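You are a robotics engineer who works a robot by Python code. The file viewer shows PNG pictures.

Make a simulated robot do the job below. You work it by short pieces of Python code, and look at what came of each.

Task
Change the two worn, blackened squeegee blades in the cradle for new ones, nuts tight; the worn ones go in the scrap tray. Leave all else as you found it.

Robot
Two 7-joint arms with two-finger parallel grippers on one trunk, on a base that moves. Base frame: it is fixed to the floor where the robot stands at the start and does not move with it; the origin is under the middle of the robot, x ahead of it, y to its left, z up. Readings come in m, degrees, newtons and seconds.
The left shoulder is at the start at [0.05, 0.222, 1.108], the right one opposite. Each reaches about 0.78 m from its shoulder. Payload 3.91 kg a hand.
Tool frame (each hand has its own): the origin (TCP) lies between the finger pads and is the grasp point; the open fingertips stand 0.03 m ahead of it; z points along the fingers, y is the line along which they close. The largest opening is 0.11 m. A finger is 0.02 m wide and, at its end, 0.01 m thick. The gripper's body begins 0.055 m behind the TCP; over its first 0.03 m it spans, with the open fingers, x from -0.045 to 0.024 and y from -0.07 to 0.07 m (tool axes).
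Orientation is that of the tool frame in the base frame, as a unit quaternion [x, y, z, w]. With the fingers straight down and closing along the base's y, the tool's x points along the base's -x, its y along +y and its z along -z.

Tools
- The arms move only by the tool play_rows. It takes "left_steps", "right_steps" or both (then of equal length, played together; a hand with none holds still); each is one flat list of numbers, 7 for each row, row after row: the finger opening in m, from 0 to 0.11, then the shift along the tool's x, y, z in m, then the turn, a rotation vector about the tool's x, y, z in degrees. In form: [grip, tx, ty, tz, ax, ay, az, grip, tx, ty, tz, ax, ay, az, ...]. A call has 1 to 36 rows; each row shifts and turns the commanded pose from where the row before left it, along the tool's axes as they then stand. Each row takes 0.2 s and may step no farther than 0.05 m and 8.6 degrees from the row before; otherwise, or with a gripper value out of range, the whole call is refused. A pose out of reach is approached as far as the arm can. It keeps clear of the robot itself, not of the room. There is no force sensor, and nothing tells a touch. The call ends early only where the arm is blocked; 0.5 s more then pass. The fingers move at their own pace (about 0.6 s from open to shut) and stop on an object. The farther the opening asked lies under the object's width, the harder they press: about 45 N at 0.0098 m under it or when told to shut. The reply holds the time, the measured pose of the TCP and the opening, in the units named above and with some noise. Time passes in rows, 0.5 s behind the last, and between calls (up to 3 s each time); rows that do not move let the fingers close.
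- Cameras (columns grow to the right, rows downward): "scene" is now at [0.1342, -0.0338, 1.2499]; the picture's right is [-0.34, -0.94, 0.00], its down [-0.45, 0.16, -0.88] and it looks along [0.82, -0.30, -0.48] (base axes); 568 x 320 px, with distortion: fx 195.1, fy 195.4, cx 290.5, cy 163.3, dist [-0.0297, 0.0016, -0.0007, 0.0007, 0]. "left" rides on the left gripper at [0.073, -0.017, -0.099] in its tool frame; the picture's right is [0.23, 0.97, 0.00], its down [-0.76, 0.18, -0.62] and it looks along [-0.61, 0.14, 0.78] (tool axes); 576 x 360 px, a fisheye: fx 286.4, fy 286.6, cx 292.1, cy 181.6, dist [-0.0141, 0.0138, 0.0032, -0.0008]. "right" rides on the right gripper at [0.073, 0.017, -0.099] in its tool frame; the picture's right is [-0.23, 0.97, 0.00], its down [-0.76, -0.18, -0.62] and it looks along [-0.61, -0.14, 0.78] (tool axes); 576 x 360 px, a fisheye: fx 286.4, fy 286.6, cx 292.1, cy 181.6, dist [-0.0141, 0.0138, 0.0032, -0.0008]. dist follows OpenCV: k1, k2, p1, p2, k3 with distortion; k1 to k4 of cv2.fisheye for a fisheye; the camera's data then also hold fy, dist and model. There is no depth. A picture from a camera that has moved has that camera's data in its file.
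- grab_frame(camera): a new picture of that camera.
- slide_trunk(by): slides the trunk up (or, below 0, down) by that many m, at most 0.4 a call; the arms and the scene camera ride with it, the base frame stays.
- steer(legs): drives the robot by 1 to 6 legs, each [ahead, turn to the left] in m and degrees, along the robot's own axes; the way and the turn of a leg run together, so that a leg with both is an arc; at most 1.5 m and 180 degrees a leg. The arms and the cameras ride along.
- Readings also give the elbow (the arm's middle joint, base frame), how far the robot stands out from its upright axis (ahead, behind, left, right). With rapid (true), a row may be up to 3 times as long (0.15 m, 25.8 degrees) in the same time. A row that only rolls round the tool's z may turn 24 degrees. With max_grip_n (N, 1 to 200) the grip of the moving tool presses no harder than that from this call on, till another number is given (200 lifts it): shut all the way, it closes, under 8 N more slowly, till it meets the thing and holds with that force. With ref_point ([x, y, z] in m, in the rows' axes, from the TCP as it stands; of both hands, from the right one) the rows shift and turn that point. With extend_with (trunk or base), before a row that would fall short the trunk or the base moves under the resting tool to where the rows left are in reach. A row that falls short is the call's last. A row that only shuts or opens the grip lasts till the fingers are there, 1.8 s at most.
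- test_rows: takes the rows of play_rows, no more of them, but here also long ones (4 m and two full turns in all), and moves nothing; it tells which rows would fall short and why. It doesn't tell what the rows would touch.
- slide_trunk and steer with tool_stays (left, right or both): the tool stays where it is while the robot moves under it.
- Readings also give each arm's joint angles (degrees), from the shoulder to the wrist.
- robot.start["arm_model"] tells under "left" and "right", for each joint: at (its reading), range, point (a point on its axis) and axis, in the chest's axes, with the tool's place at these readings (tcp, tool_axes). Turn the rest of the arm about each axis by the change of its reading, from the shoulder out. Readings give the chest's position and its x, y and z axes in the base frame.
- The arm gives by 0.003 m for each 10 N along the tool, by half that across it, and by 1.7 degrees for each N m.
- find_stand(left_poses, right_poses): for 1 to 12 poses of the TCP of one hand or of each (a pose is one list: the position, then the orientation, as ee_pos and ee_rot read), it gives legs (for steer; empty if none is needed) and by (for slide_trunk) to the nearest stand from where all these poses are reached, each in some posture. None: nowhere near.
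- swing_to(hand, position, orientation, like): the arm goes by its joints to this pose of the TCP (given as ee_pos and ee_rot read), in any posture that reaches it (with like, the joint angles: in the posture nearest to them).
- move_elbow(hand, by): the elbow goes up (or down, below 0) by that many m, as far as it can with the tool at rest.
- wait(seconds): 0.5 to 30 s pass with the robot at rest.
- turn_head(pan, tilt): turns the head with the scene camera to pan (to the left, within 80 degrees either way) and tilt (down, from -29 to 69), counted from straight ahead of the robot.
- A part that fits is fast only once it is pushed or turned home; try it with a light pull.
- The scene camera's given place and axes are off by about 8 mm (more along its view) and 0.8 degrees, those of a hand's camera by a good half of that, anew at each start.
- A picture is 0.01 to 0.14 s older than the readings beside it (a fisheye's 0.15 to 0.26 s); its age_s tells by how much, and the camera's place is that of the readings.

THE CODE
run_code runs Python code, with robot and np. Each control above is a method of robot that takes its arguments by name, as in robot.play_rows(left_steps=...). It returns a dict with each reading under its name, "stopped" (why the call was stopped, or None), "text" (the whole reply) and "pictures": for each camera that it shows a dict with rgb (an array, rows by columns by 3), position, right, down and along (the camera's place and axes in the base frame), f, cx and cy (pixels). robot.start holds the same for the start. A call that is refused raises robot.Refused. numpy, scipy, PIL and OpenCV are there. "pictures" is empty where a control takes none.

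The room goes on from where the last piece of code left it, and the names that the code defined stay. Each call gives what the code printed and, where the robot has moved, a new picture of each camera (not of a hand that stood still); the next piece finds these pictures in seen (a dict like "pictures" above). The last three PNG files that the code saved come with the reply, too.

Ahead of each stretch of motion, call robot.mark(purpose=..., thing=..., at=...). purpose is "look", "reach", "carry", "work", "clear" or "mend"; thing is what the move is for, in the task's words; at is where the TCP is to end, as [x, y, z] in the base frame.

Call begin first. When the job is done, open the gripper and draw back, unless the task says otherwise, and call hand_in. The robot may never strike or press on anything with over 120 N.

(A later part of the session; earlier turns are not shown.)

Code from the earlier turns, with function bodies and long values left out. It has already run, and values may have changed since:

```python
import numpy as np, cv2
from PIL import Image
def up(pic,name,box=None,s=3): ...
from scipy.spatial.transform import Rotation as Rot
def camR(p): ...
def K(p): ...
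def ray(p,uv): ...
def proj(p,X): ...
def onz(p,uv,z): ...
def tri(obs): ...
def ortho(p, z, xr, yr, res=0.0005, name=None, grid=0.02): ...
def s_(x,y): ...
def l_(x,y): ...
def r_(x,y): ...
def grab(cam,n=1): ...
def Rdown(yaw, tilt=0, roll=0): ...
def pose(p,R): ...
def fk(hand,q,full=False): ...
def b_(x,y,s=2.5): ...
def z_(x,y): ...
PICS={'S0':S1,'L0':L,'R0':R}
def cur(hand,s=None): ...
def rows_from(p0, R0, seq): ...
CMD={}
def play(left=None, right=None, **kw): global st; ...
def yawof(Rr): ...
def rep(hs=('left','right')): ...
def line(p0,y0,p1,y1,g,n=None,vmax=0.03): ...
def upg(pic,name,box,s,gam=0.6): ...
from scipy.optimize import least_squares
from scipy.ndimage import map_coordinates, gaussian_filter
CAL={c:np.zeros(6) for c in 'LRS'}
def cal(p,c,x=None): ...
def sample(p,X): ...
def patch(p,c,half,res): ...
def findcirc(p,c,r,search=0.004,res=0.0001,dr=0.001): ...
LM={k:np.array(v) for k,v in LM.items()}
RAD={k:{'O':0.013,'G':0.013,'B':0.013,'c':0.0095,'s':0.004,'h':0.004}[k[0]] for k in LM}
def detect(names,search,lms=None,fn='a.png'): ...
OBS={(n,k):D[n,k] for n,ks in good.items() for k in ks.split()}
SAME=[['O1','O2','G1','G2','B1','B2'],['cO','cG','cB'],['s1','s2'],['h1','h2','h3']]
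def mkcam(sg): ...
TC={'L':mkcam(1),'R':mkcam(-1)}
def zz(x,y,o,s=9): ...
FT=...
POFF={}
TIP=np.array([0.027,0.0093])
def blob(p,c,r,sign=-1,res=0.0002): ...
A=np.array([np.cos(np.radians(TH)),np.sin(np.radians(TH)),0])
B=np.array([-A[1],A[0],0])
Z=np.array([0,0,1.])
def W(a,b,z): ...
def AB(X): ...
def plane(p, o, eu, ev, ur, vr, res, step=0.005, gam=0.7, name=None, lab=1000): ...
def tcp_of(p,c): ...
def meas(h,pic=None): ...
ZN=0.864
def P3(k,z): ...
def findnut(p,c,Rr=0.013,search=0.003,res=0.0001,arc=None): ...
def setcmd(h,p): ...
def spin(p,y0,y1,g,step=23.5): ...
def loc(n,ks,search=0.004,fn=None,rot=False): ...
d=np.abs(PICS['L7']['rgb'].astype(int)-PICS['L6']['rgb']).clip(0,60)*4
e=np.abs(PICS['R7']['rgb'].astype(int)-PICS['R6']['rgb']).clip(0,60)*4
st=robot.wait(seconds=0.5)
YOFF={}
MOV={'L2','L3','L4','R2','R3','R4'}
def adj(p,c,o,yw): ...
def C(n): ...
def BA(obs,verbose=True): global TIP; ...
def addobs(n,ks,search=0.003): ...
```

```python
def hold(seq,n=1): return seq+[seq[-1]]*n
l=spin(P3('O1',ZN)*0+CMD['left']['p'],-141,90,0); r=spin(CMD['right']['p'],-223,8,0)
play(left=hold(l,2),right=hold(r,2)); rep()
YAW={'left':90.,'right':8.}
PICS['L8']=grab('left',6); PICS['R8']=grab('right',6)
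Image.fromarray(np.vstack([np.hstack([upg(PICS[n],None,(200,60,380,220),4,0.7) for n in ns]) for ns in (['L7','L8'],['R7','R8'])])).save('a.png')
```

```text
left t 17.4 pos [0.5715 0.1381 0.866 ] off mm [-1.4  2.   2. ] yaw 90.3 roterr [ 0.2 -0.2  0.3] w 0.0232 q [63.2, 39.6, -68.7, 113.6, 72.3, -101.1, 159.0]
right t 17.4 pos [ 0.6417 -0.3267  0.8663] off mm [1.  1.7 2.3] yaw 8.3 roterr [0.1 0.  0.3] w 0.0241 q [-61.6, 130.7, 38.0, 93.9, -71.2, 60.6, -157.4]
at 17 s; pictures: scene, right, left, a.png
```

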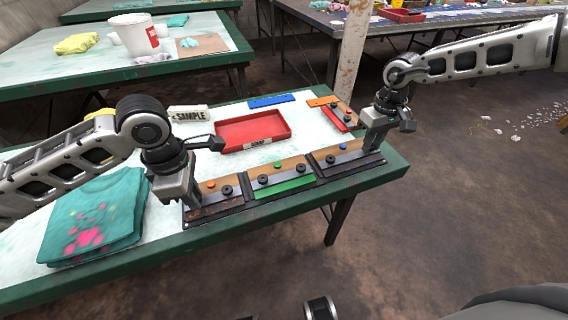

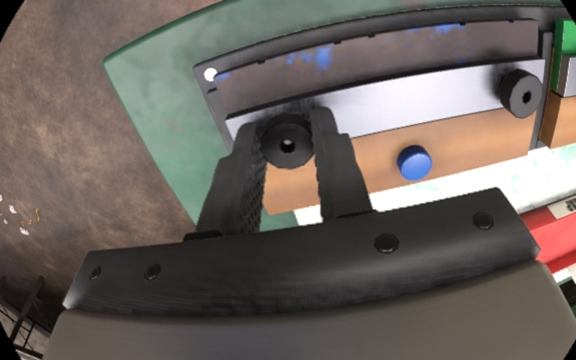

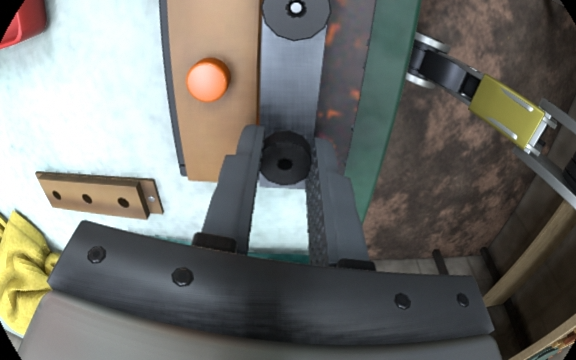

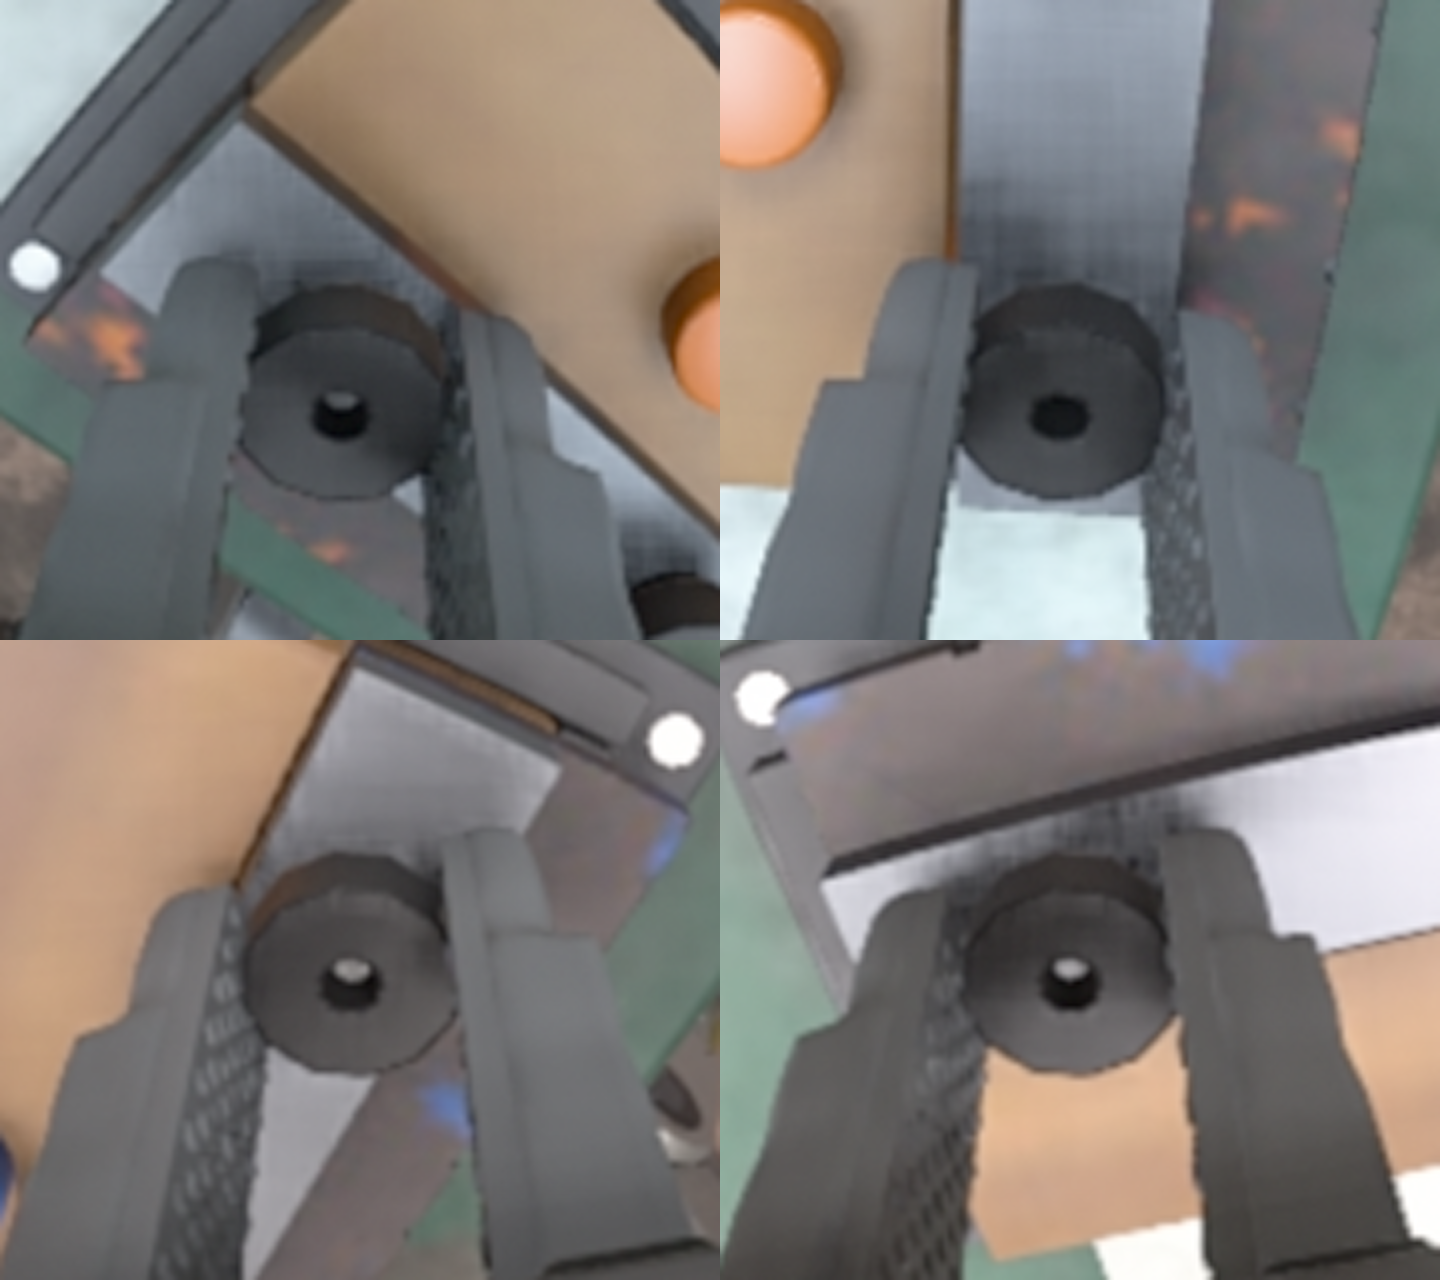

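```python
loc('L8',['h1','h2','h3','s3'])
loc('L8',['h1','h2','h3','s3','cO'])
loc('R8',['cB','B1'])
ims=[]
for ns in (['L4','L5','L7','L8'],['R4','R5','R7','R8']):
    ims.append(np.hstack([upg(PICS[n],None,(270,148,300,178) if n[0]=='L' else (272,131,302,161),12,0.5) for n in ns]))
Image.fromarray(np.vstack(ims)).save('a.png')
```

```text
L8 poff [ 0.1 -3.6  0.1] tcp [0.5727 0.1336 0.8651] res [ 0.2  0.1  0.1 -0.2 -0.2 -0.6 -0.1  0.5]
L8 poff [ 0.1 -3.1 -0.1] tcp [0.5727 0.1341 0.8649] res [-0.  -0.2 -0.1 -0.5 -0.5 -0.9 -0.2  0.2  0.9  0.9]
R8 poff [ 1.6 -2.2  0.9] tcp [ 0.6437 -0.3293  0.8674] res [-0.3 -4.2  0.2  1.4]
at 17 s; pictures: a.png
```

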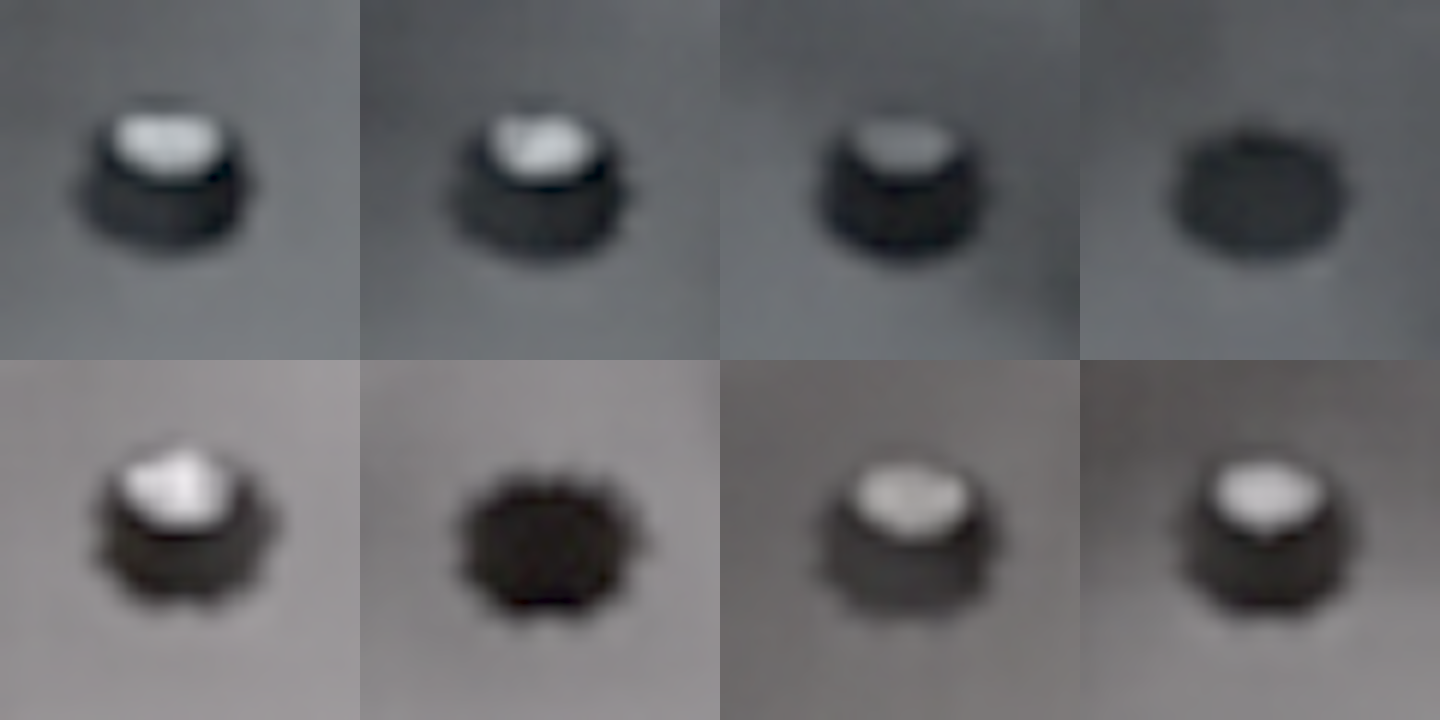

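```python
POFF['L8']=np.zeros(3); POFF['R8']=np.zeros(3)
def overlay(n,s=2.5,ks=None):
    p=C(n); im=np.ascontiguousarray(upg(PICS[n],None,(0,0,576,280),s,0.7)); th=np.linspace(0,2*np.pi,16,endpoint=False)
    for k in ks or LM:
        r=RAD[k] if k[0] not in 'OGB' else 0.0125
        for uv in proj(p,LM[k]+r*np.c_[np.cos(th),np.sin(th),0*th]):
            cv2.circle(im,tuple(int(round(x)) for x in (uv+.5)*s-.5),1,(255,0,0),-1)
    return im
Image.fromarray(overlay('L8')).save('a.png'); Image.fromarray(overlay('R8')).save('b.png')
print(tcp_of(C('L8'),'L')[0],tcp_of(C('R8'),'R')[0],st['robot x, y, heading'],st['chest position'],st['chest axes'])
```

```text
[0.5726 0.1372 0.865 ] [ 0.6421 -0.3271  0.8665] [0.1798, -0.0032, -0.3] [0.1806, -0.0005, 1.1073] [[1.0, -0.0055, 0.0002], [0.0055, 1.0, -0.0001], [-0.0002, 0.0001, 1.0]]
at 17 s; pictures: a.png, b.png
```

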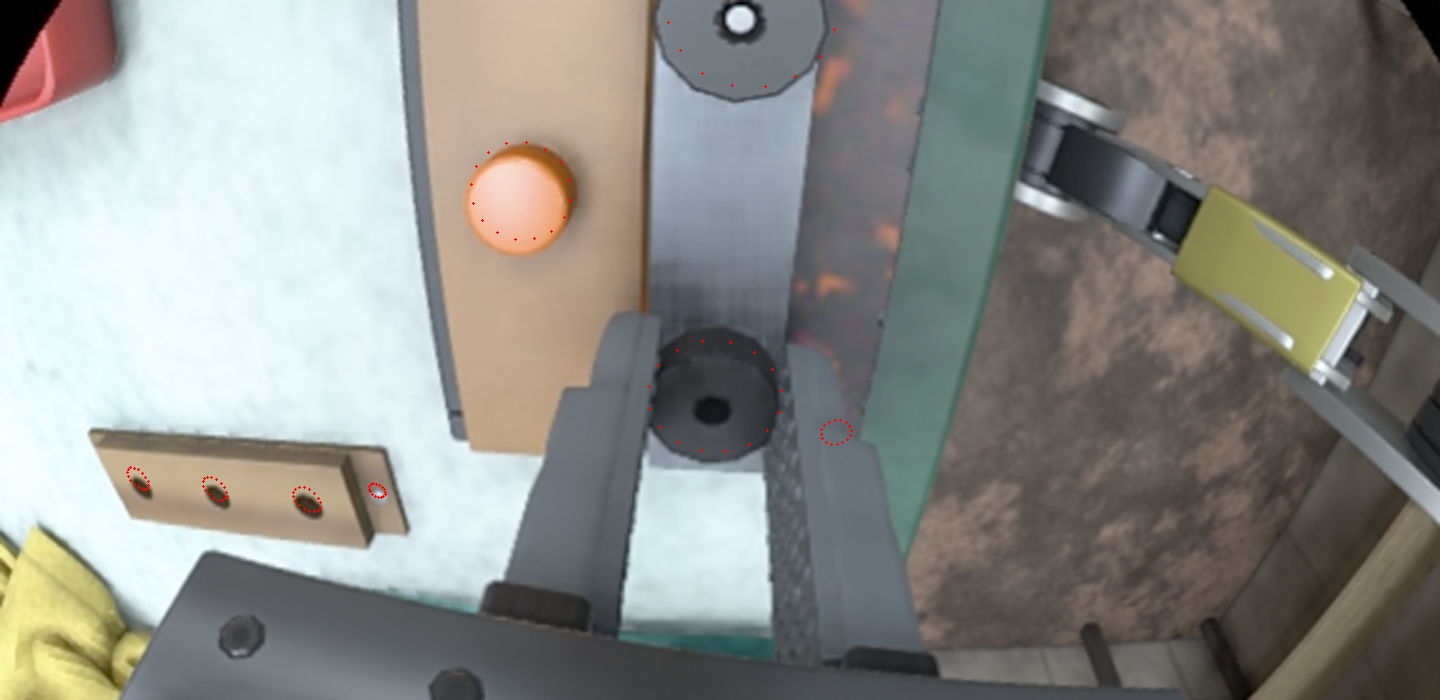

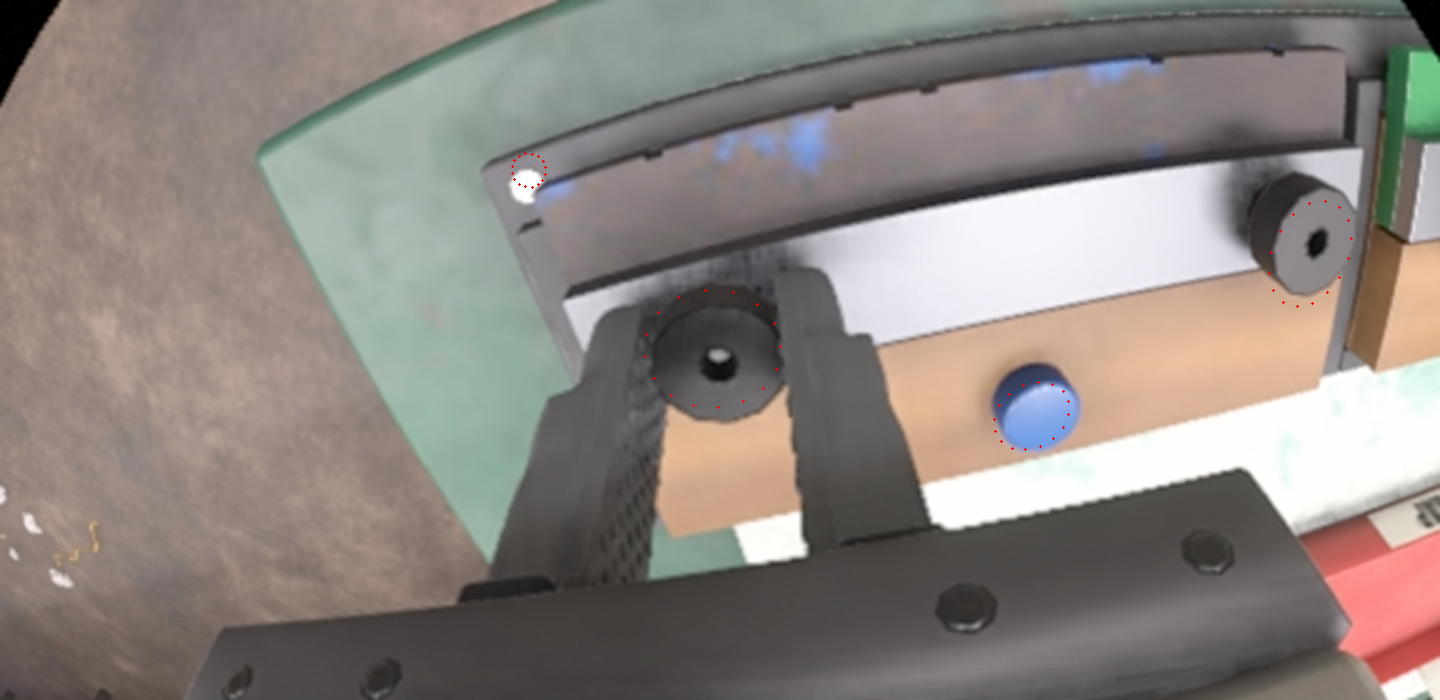

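```python
def rewind(h,y0,y1,dz=0.0,g=0.036):
    p=CMD[h]['p']+[0,0,dz]
    return [(p,Rdown(y0),g)]+spin(p,y0,y1,g)
play(left=hold(rewind('left',90,-235),2),right=hold(rewind('right',8,-317),2)); rep()
PICS['L9']=grab('left',6); PICS['R9']=grab('right',6)
loc('L9',['h1','h2','s3']); loc('R9',['s2'])
ims=[]
for ns in (['L4','L5','L9'],['R4','R5','R9']):
    ims.append(np.hstack([upg(PICS[n],None,(245,118,325,198) if n[0]=='L' else (247,101,327,181),6,0.5) for n in ns]))
Image.fromarray(np.vstack(ims)).save('a.png')
```

```text
left t 22.1 pos [0.5699 0.1381 0.8651] off mm [-3.   2.   1.1] yaw 125.0 roterr [-0.   0.2 -0. ] w 0.0362 q [80.1, 42.3, -88.8, 113.7, 81.2, -87.8, -163.3]
right t 22.1 pos [ 0.6407 -0.3259  0.8642] off mm [0.  2.5 0.2] yaw 43.1 roterr [ 0.  -0.   0.1] w 0.0361 q [-53.0, 142.7, 18.8, 93.9, -54.3, 47.9, 160.2]
L9 poff [ 1.2 -1.3 -0.1] tcp [0.5717 0.1359 0.8643] res [ 0.  -0.  -0.  -0.1 -0.   0.1]
R9 poff [-2.  -1.  -0.2] tcp [ 0.6403 -0.3278  0.8643] res [-0. -0.]
at 22 s; pictures: scene, right, left, a.png
```

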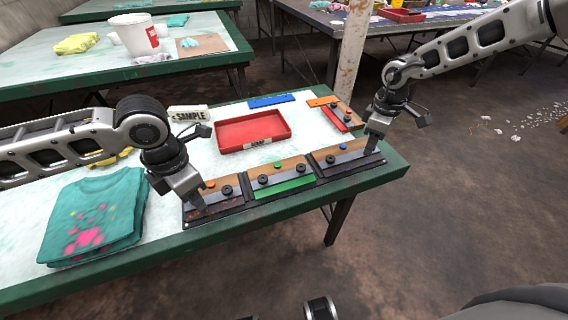

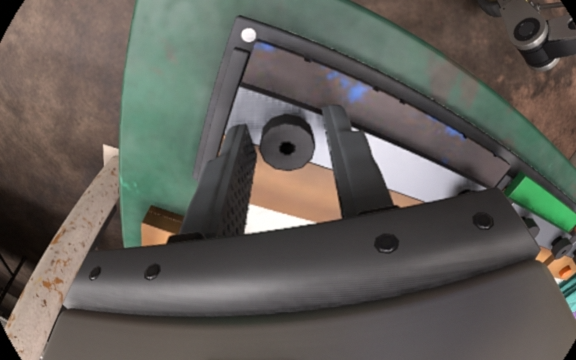

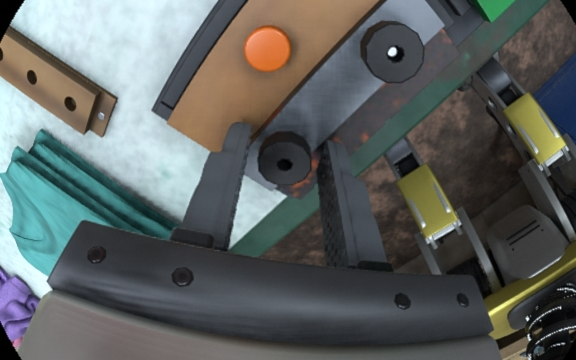

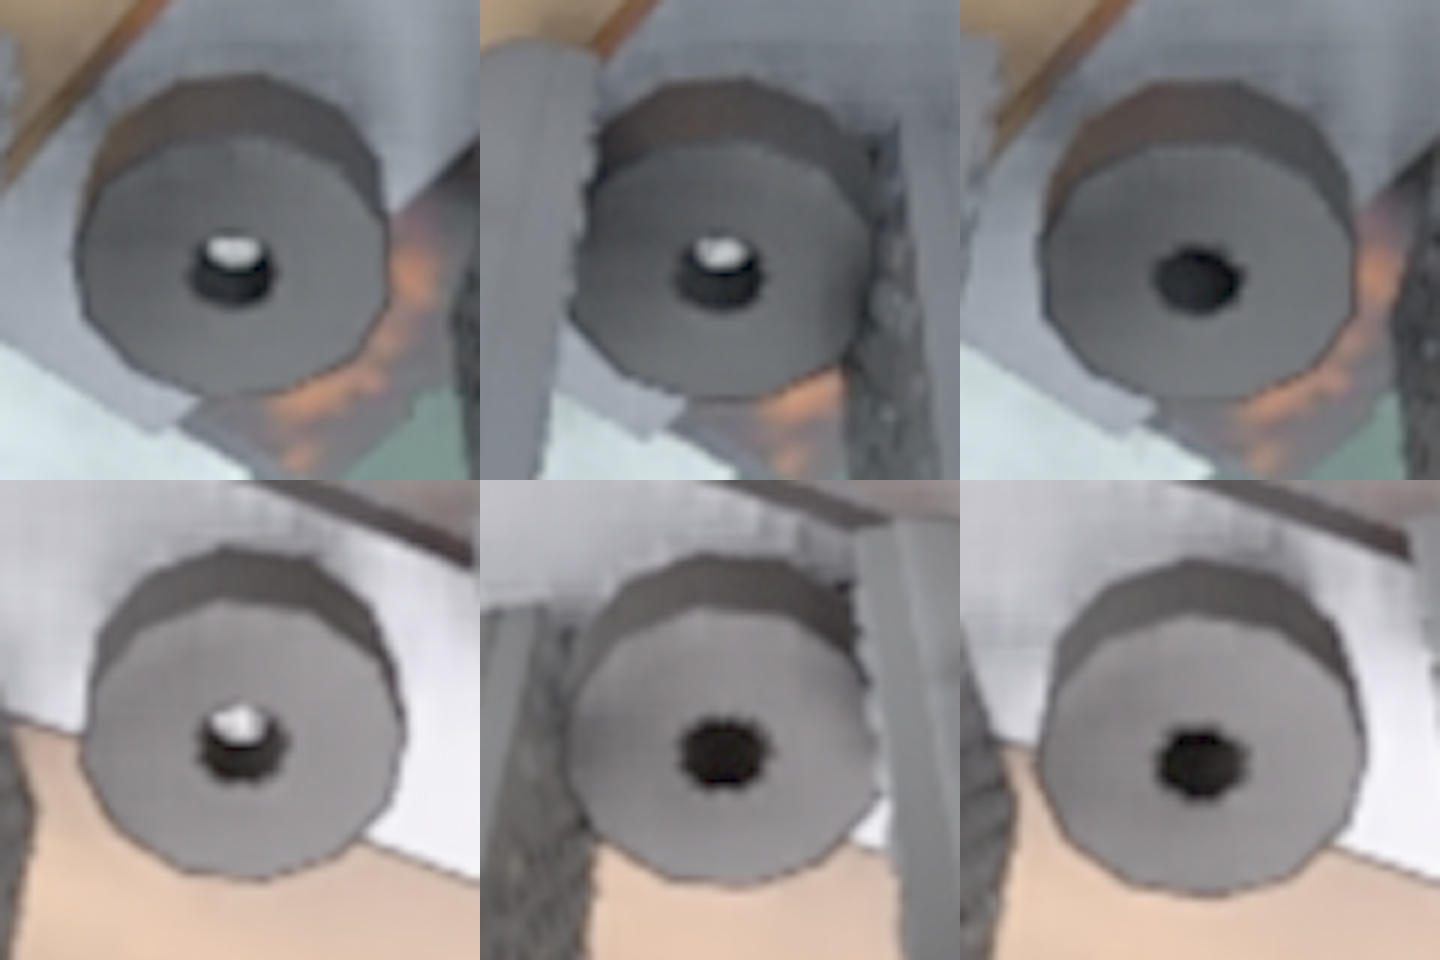

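```python
def edge(p,P0,P1,search=0.003,sign=0,n=15,chan=None,nrm=None):
    # returns points found along the segment, moved along the in-plane normal (left of P0->P1) to the strongest edge
    P0=np.array(P0,float); P1=np.array(P1,float); d=(P1-P0)/np.linalg.norm(P1-P0); nr=np.cross(Z,d) if nrm is None else nrm
    o=np.arange(-search,search,0.00005); ts=np.linspace(0,1,n)
    X=P0+ts[:,None,None]*(P1-P0)+o[None,:,None]*nr
    uv=proj(p,X.reshape(-1,3)).astype(np.float32).reshape(n,len(o),2)
    im=cv2.remap(p['rgb'].astype(np.float32),uv[...,0],uv[...,1],cv2.INTER_LANCZOS4)
    g=im.mean(-1) if chan is None else im@np.array(chan,float)
    g=gaussian_filter(g,(0.7,4),order=(0,1),mode='nearest'); g=np.abs(g) if sign==0 else sign*g
    off=o[g.argmax(1)]
    keep=np.abs(off-np.median(off))<0.001
    c=np.polyfit(ts[keep]-.5,off[keep],1)
    return (P0+P1)/2+c[1]*nr, np.degrees(c[0]/np.linalg.norm(P1-P0)), off[keep].std()
ZBAR=0.8311
def nutheight(n,b0,end,zguess):
    # b0: nominal b of the stud; end: +1 if the bar's near end lies toward +b
    p=C(n)
    X,ph,R_,vis=findnut(p,W(0,b0,zguess),0.0125,0.004); uv=proj(p,X)
    return X,uv,vis
ims=[]
for n,b0 in [('L4',0),('L9',0),('R4',-0.4691),('R9',-0.4691)]:
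    ims.append(plane(C(n),W(0,b0,ZBAR),-B,A,(-0.04,0.04),(-0.04,0.03),0.000125,0.005))
Image.fromarray(np.vstack([np.hstack(ims[:2]),np.hstack(ims[2:])])).save('a.png')
```

```text
at 22 s; pictures: a.png
```

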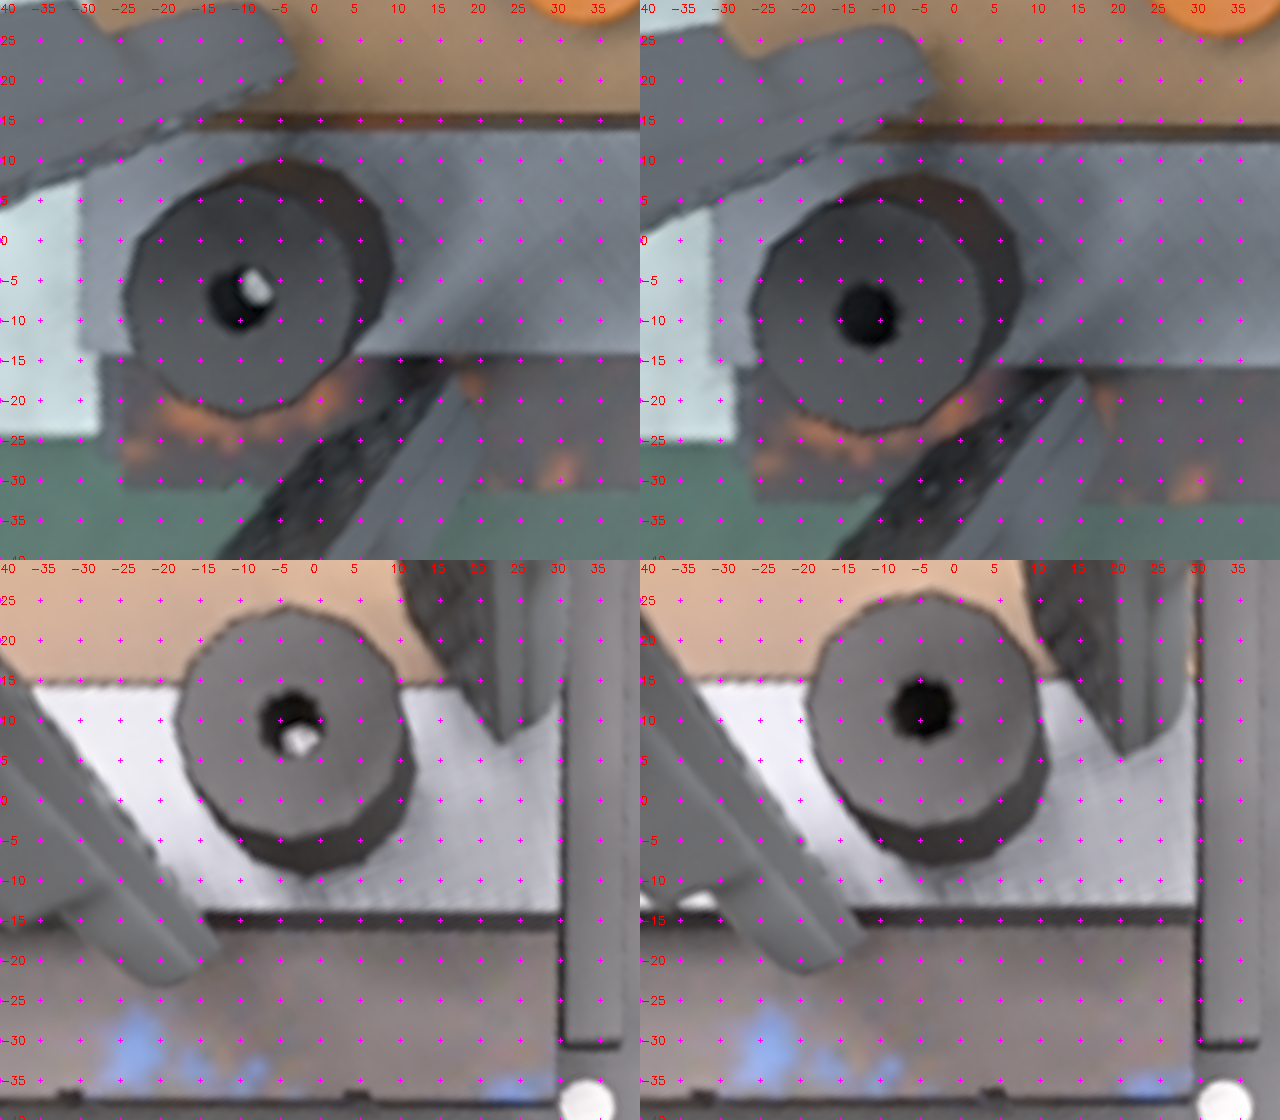

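```python
setcmd('left',tcp_of(C('L9'),'L')[0]); setcmd('right',tcp_of(C('R9'),'R')[0])
def stroke(h,p,y0,y1,lift=0.0):
    p=np.array(p,float); s=[(p,Rdown(y0),0.0)] if np.linalg.norm(p-CMD[h]['p'])<1e-6 else [(p,Rdown(y0),0.030),(p,Rdown(y0),0.0)]
    s+=spin(p,y0,y1,0.0)
    if lift: s+=[(p+[0,0,lift],Rdown(y1),0.0)]
    return s
pl=P3('O1',ZN+0.0015); pr=P3('B2',ZN+0.0015)
play(left=hold(stroke('left',pl,-235,94,0.0035),2),right=hold(stroke('right',pr,-317,14,0.0035),2)); rep()
PICS['L10']=grab('left',6); PICS['R10']=grab('right',6)
ims=[]
for n,b0 in [('L8',0),('L10',0),('R8',-0.4691),('R10',-0.4691)]:
    ims.append(plane(C(n),W(0,b0,ZBAR),-B,A,(-0.04,0.04),(-0.04,0.03),0.000125,0.005))
Image.fromarray(np.vstack([np.hstack(ims[:2]),np.hstack(ims[2:])])).save('a.png')
```

```text
left t 26.4 pos [0.5716 0.1386 0.8683] off mm [-1.1  2.4 -0.7] yaw 94.1 roterr [-0.1 -0.2  0.1] w 0.0235 q [63.0, 39.7, -67.8, 114.1, 72.5, -101.7, 162.9]
right t 26.4 pos [ 0.6405 -0.3279  0.8669] off mm [-0.2  0.3 -2.1] yaw 14.4 roterr [-0.5  0.1  0.4] w 0.023 q [-61.0, 130.4, 38.1, 94.4, -71.8, 61.3, -162.9]
at 27 s; pictures: scene, right, left, a.png
```

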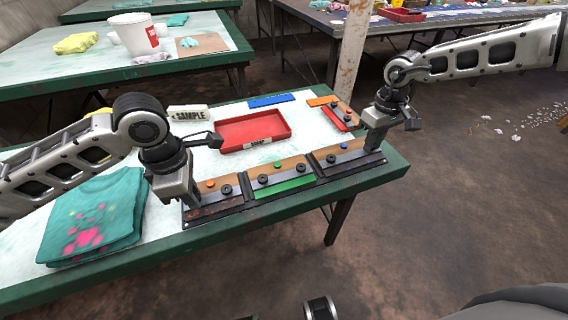

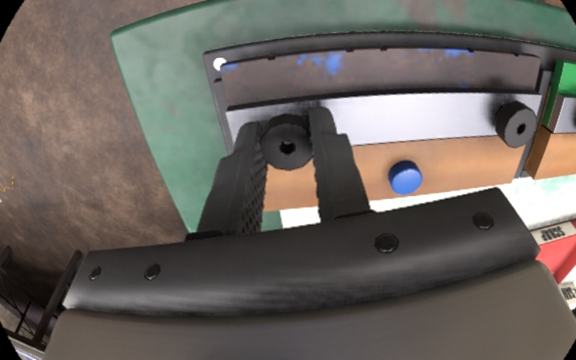

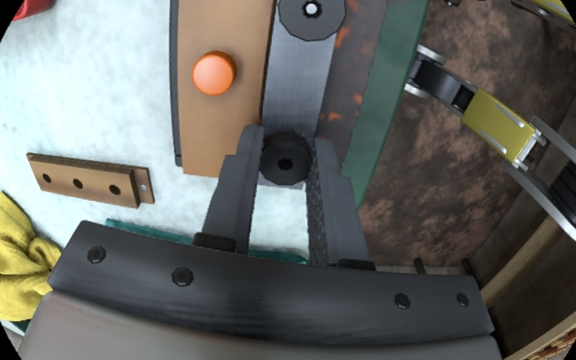

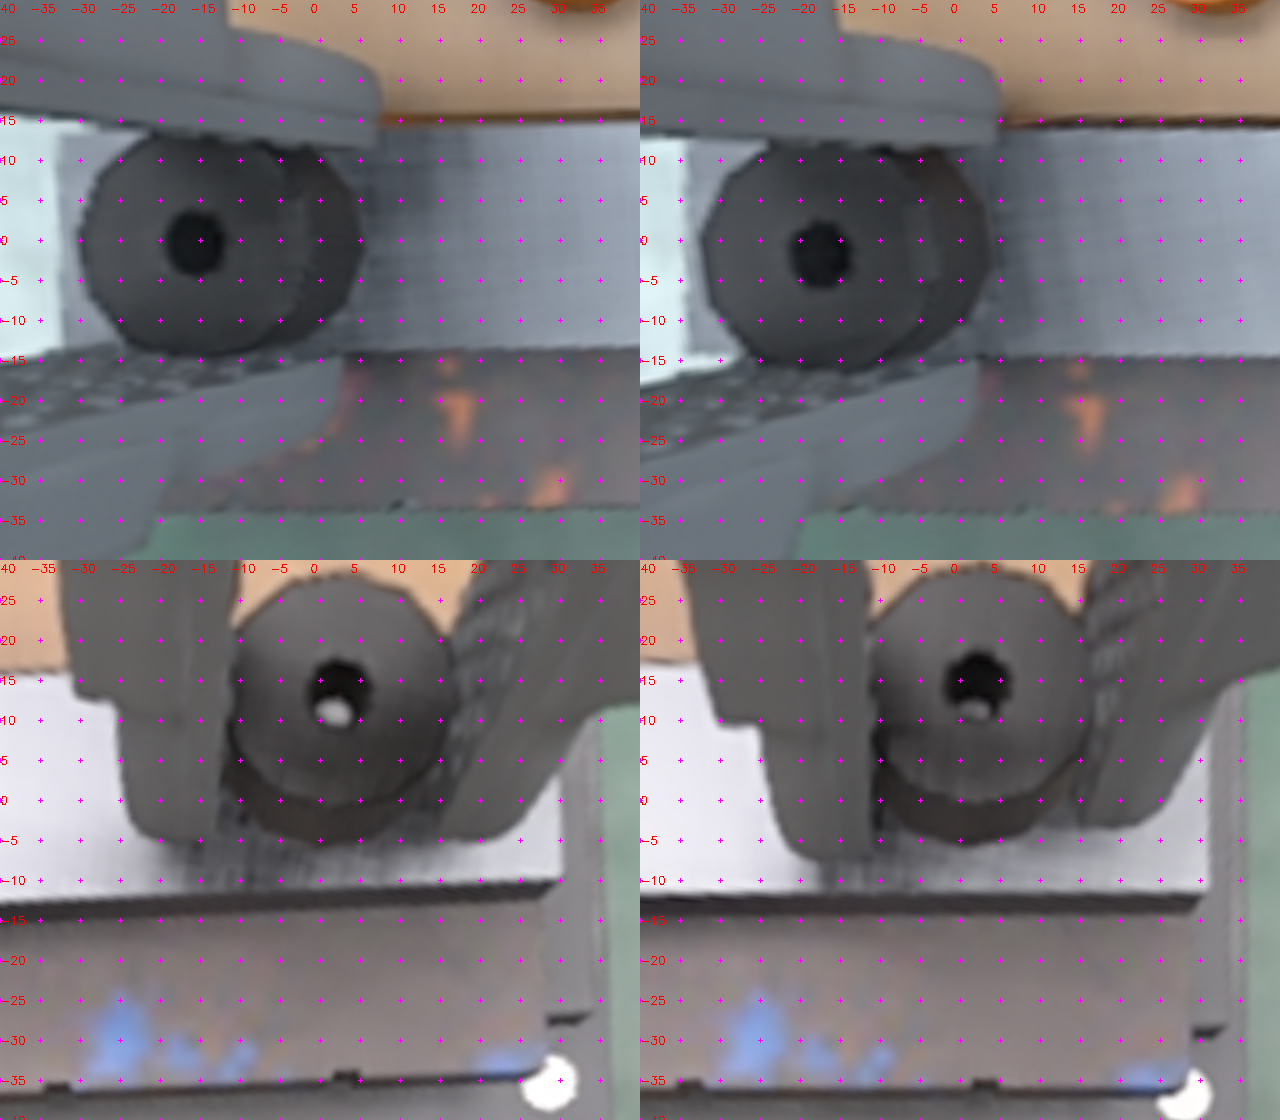

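```python
def nuth(n,b0,mode,zg):
    p=C(n); X,ph,R_,vis=findnut(p,W(0,b0,zg),0.0125,0.004); d=X-p['position']
    if mode=='endL':
        e,_,_=edge(p,W(-0.008,b0+0.03,ZBAR),W(0.008,b0+0.03,ZBAR),0.005,+1); s=AB(e)[1]-0.03; t=(s-AB(p['position'])[1])/(d@B)
    elif mode=='front':
        e,ang,_=edge(p,W(-0.014,b0-0.02,ZBAR),W(-0.014,b0+0.02,ZBAR),0.005,-1); s=AB(e)[0]+0.014; t=(s-AB(p['position'])[0])/(d@A)
    return round(((p['position']+t*d)[2]-ZBAR)*1000,2)
print([nuth(n,0,'endL',z) for n,z in [('L8',0.8505),('L10',0.853)]],[nuth(n,-0.4691,'front',z) for n,z in [('R4',0.849),('R9',0.8505),('R8',0.851),('R10',0.852)]])
def again(h,p,yfrom,y0,y1,lift):
    p=np.array(p,float); g=0.036
    return [(p,Rdown(yfrom),0.0),(p,Rdown(yfrom),g)]+spin(p,yfrom,y0,g)+[(p,Rdown(y0),0.0)]+spin(p,y0,y1,0.0)+([(p+[0,0,lift],Rdown(y1),0.0)] if lift else [])
pl=P3('O1',ZN+0.003); pr=P3('B2',ZN+0.003)
play(left=again('left',pl,94,-237,96,0.0035),right=again('right',pr,14,-319,14,0.0035)); st=robot.wait(seconds=0.5); rep()
PICS['L11']=grab('left',6); PICS['R11']=grab('right',6)
print(nuth('L11',0,'endL',0.8545),nuth('R11',-0.4691,'front',0.854))
ims=[]
for n,b0 in [('L10',0),('L11',0),('R10',-0.4691),('R11',-0.4691)]:
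    ims.append(plane(C(n),W(0,b0,ZBAR),-B,A,(-0.04,0.04),(-0.04,0.03),0.000125,0.005))
Image.fromarray(np.vstack([np.hstack(ims[:2]),np.hstack(ims[2:])])).save('a.png')
```

```text
[np.float64(18.71), np.float64(22.09)] [np.float64(17.66), np.float64(18.12), np.float64(19.01), np.float64(20.4)]
left t 34.9 pos [0.5715 0.1373 0.8683] off mm [-1.2  1.1 -2.2] yaw 96.0 roterr [-0. -0.  0.] w 0.0248 q [63.4, 39.6, -68.4, 113.7, 72.8, -101.4, 164.8]
right t 34.9 pos [ 0.6409 -0.3263  0.8678] off mm [ 0.2  1.9 -2.7] yaw 14.4 roterr [-0.4  0.2  0.4] w 0.0246 q [-61.5, 130.5, 38.6, 94.3, -72.1, 61.4, -162.5]
21.33 21.05
at 35 s; pictures: scene, a.png
```

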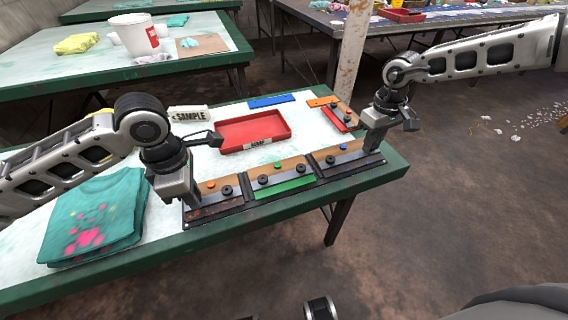

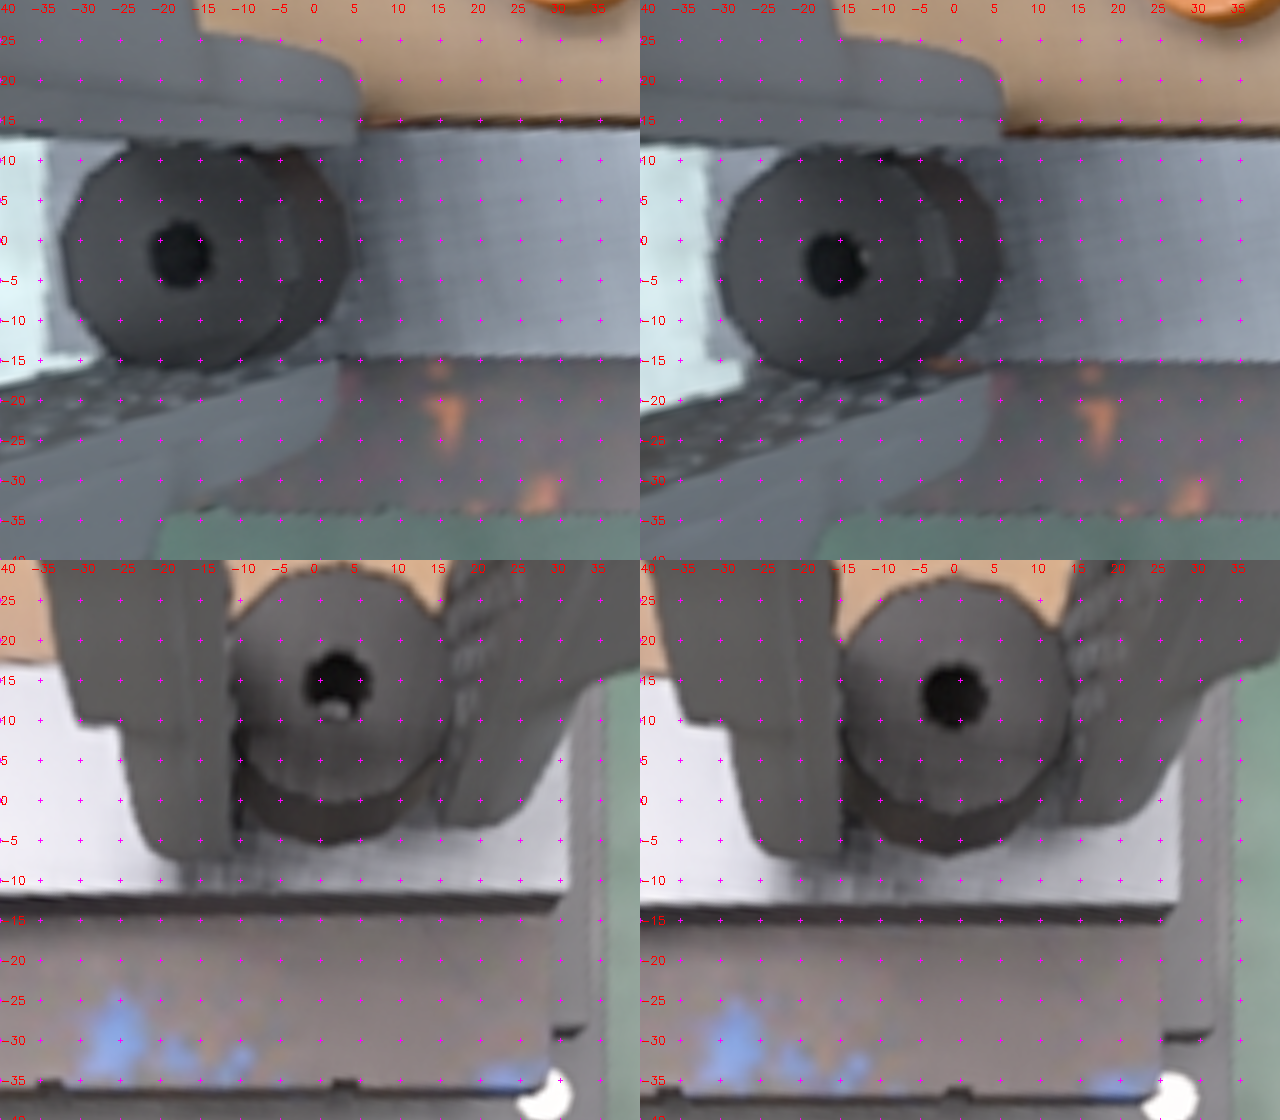

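```python
NS=3; HIST=[]
def show2(ns,fn='a.png'):
    Image.fromarray(np.hstack([plane(C(n),W(0,b0,ZBAR),-B,A,(-0.04,0.04),(-0.04,0.03),0.000125,0.005) for n,b0 in ns])).save(fn)
for it in range(2):
    pl=P3('O1',ZN+0.00115*NS); pr=P3('B2',ZN+0.00115*NS)
    play(left=again('left',pl,96,-237,96,0.004),right=again('right',pr,14,-319,14,0.004)); NS+=1; rep()
    PICS['Lx']=grab('left',4); PICS['Rx']=grab('right',4)
    hl=nuth('Lx',0,'endL',0.8495+0.00115*NS); hr=nuth('Rx',-0.4691,'front',0.8495+0.00115*NS); print(NS,hl,hr)
    ol=cur('left')[0][2]-CMD['left']['p'][2]; orr=cur('right')[0][2]-CMD['right']['p'][2]
    if st['stopped'] or max(ol,orr)>-0.0012: break
show2([('Lx',0),('Rx',-0.4691)])
```

```text
left t 42.9 pos [0.5714 0.1373 0.873 ] off mm [-1.3  1.1  1.6] yaw 96.0 roterr [ 0.1 -0.1  0. ] w 0.0239 q [64.2, 39.5, -68.4, 113.9, 73.5, -101.8, 165.1]
right t 42.9 pos [ 0.6414 -0.3286  0.8697] off mm [ 0.7 -0.4 -1.7] yaw 14.1 roterr [0.1 0.1 0.1] w 0.0242 q [-61.3, 130.1, 39.0, 93.9, -71.4, 61.9, -163.4]
4 22.29 24.41
at 43 s; pictures: scene, left, a.png
```

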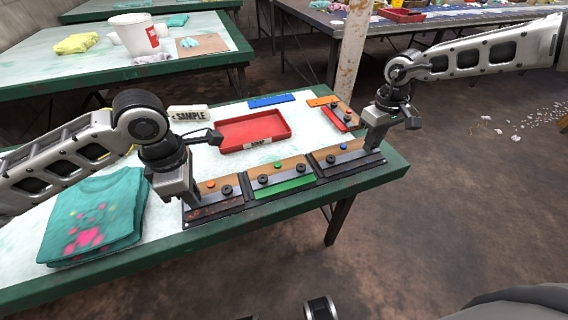

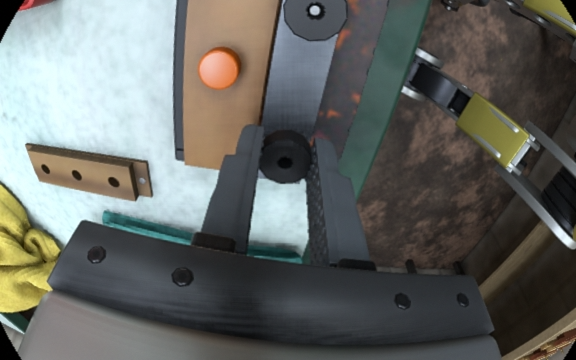

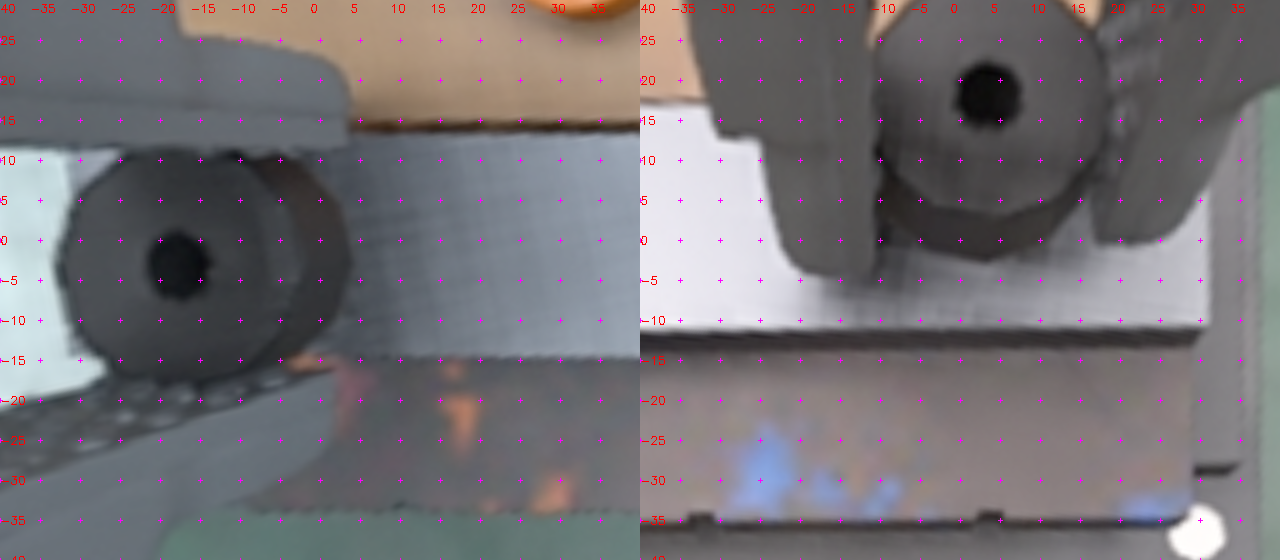

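```python
def sweep(n1,n2,ar,br,zs,res=0.001):
    out=[]
    for z in zs:
        a=plane(C(n1),W(0,0,z),-B,A,(-br[1],-br[0]),ar,res,0,1).astype(np.float32)[...,0]; b=plane(C(n2),W(0,0,z),-B,A,(-br[1],-br[0]),ar,res,0,1).astype(np.float32)[...,0]
        a=gaussian_filter(a,1)-gaussian_filter(a,6); b=gaussian_filter(b,1)-gaussian_filter(b,6)
        out.append((a*b).sum()/np.sqrt((a*a).sum()*(b*b).sum()))
    i=int(np.argmax(out)); return zs[i],round(out[i],2)
zs=np.arange(0.788,0.808,0.0005)
print(sweep('L1','L0',(0.10,0.14),(-0.26,-0.17),zs),sweep('L1','L3',(0.085,0.13),(-0.26,-0.17),zs),sweep('L4','L3',(-0.05,0.04),(0.06,0.10),zs),sweep('L2','L0',(-0.05,0.04),(0.06,0.10),zs),sweep('R1','R7',(0.09,0.13),(-0.38,-0.3),zs),sweep('R4','R7',(-0.06,0.05),(-0.555,-0.525),zs),sweep('R3','R2',(-0.06,0.03),(-0.565,-0.535),zs))
a=plane(C('L1'),W(0,0,0.798),-B,A,(-0.13,0.36),(0.03,0.36),0.0004,0.02,name='a.png')
b=plane(C('R1'),W(0,0,0.798),-B,A,(0.12,0.60),(0.03,0.36),0.0004,0.02,name='b.png')
b=plane(C('S1'),W(0,0,0.805),-B,A,(-0.14,0.60),(0.03,0.52),0.0005,0.02,name='c.png')
```

```text
(np.float64(0.796999999999999), np.float32(0.05)) (np.float64(0.8019999999999985), np.float32(0.34)) (np.float64(0.7934999999999994), np.float32(0.6)) (np.float64(0.8079999999999978), np.float32(-0.03)) (np.float64(0.7994999999999988), np.float32(0.89)) (np.float64(0.7885), np.float32(0.02)) (np.float64(0.8079999999999978), np.float32(0.03))
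at 43 s; pictures: a.png, b.png, c.png
```

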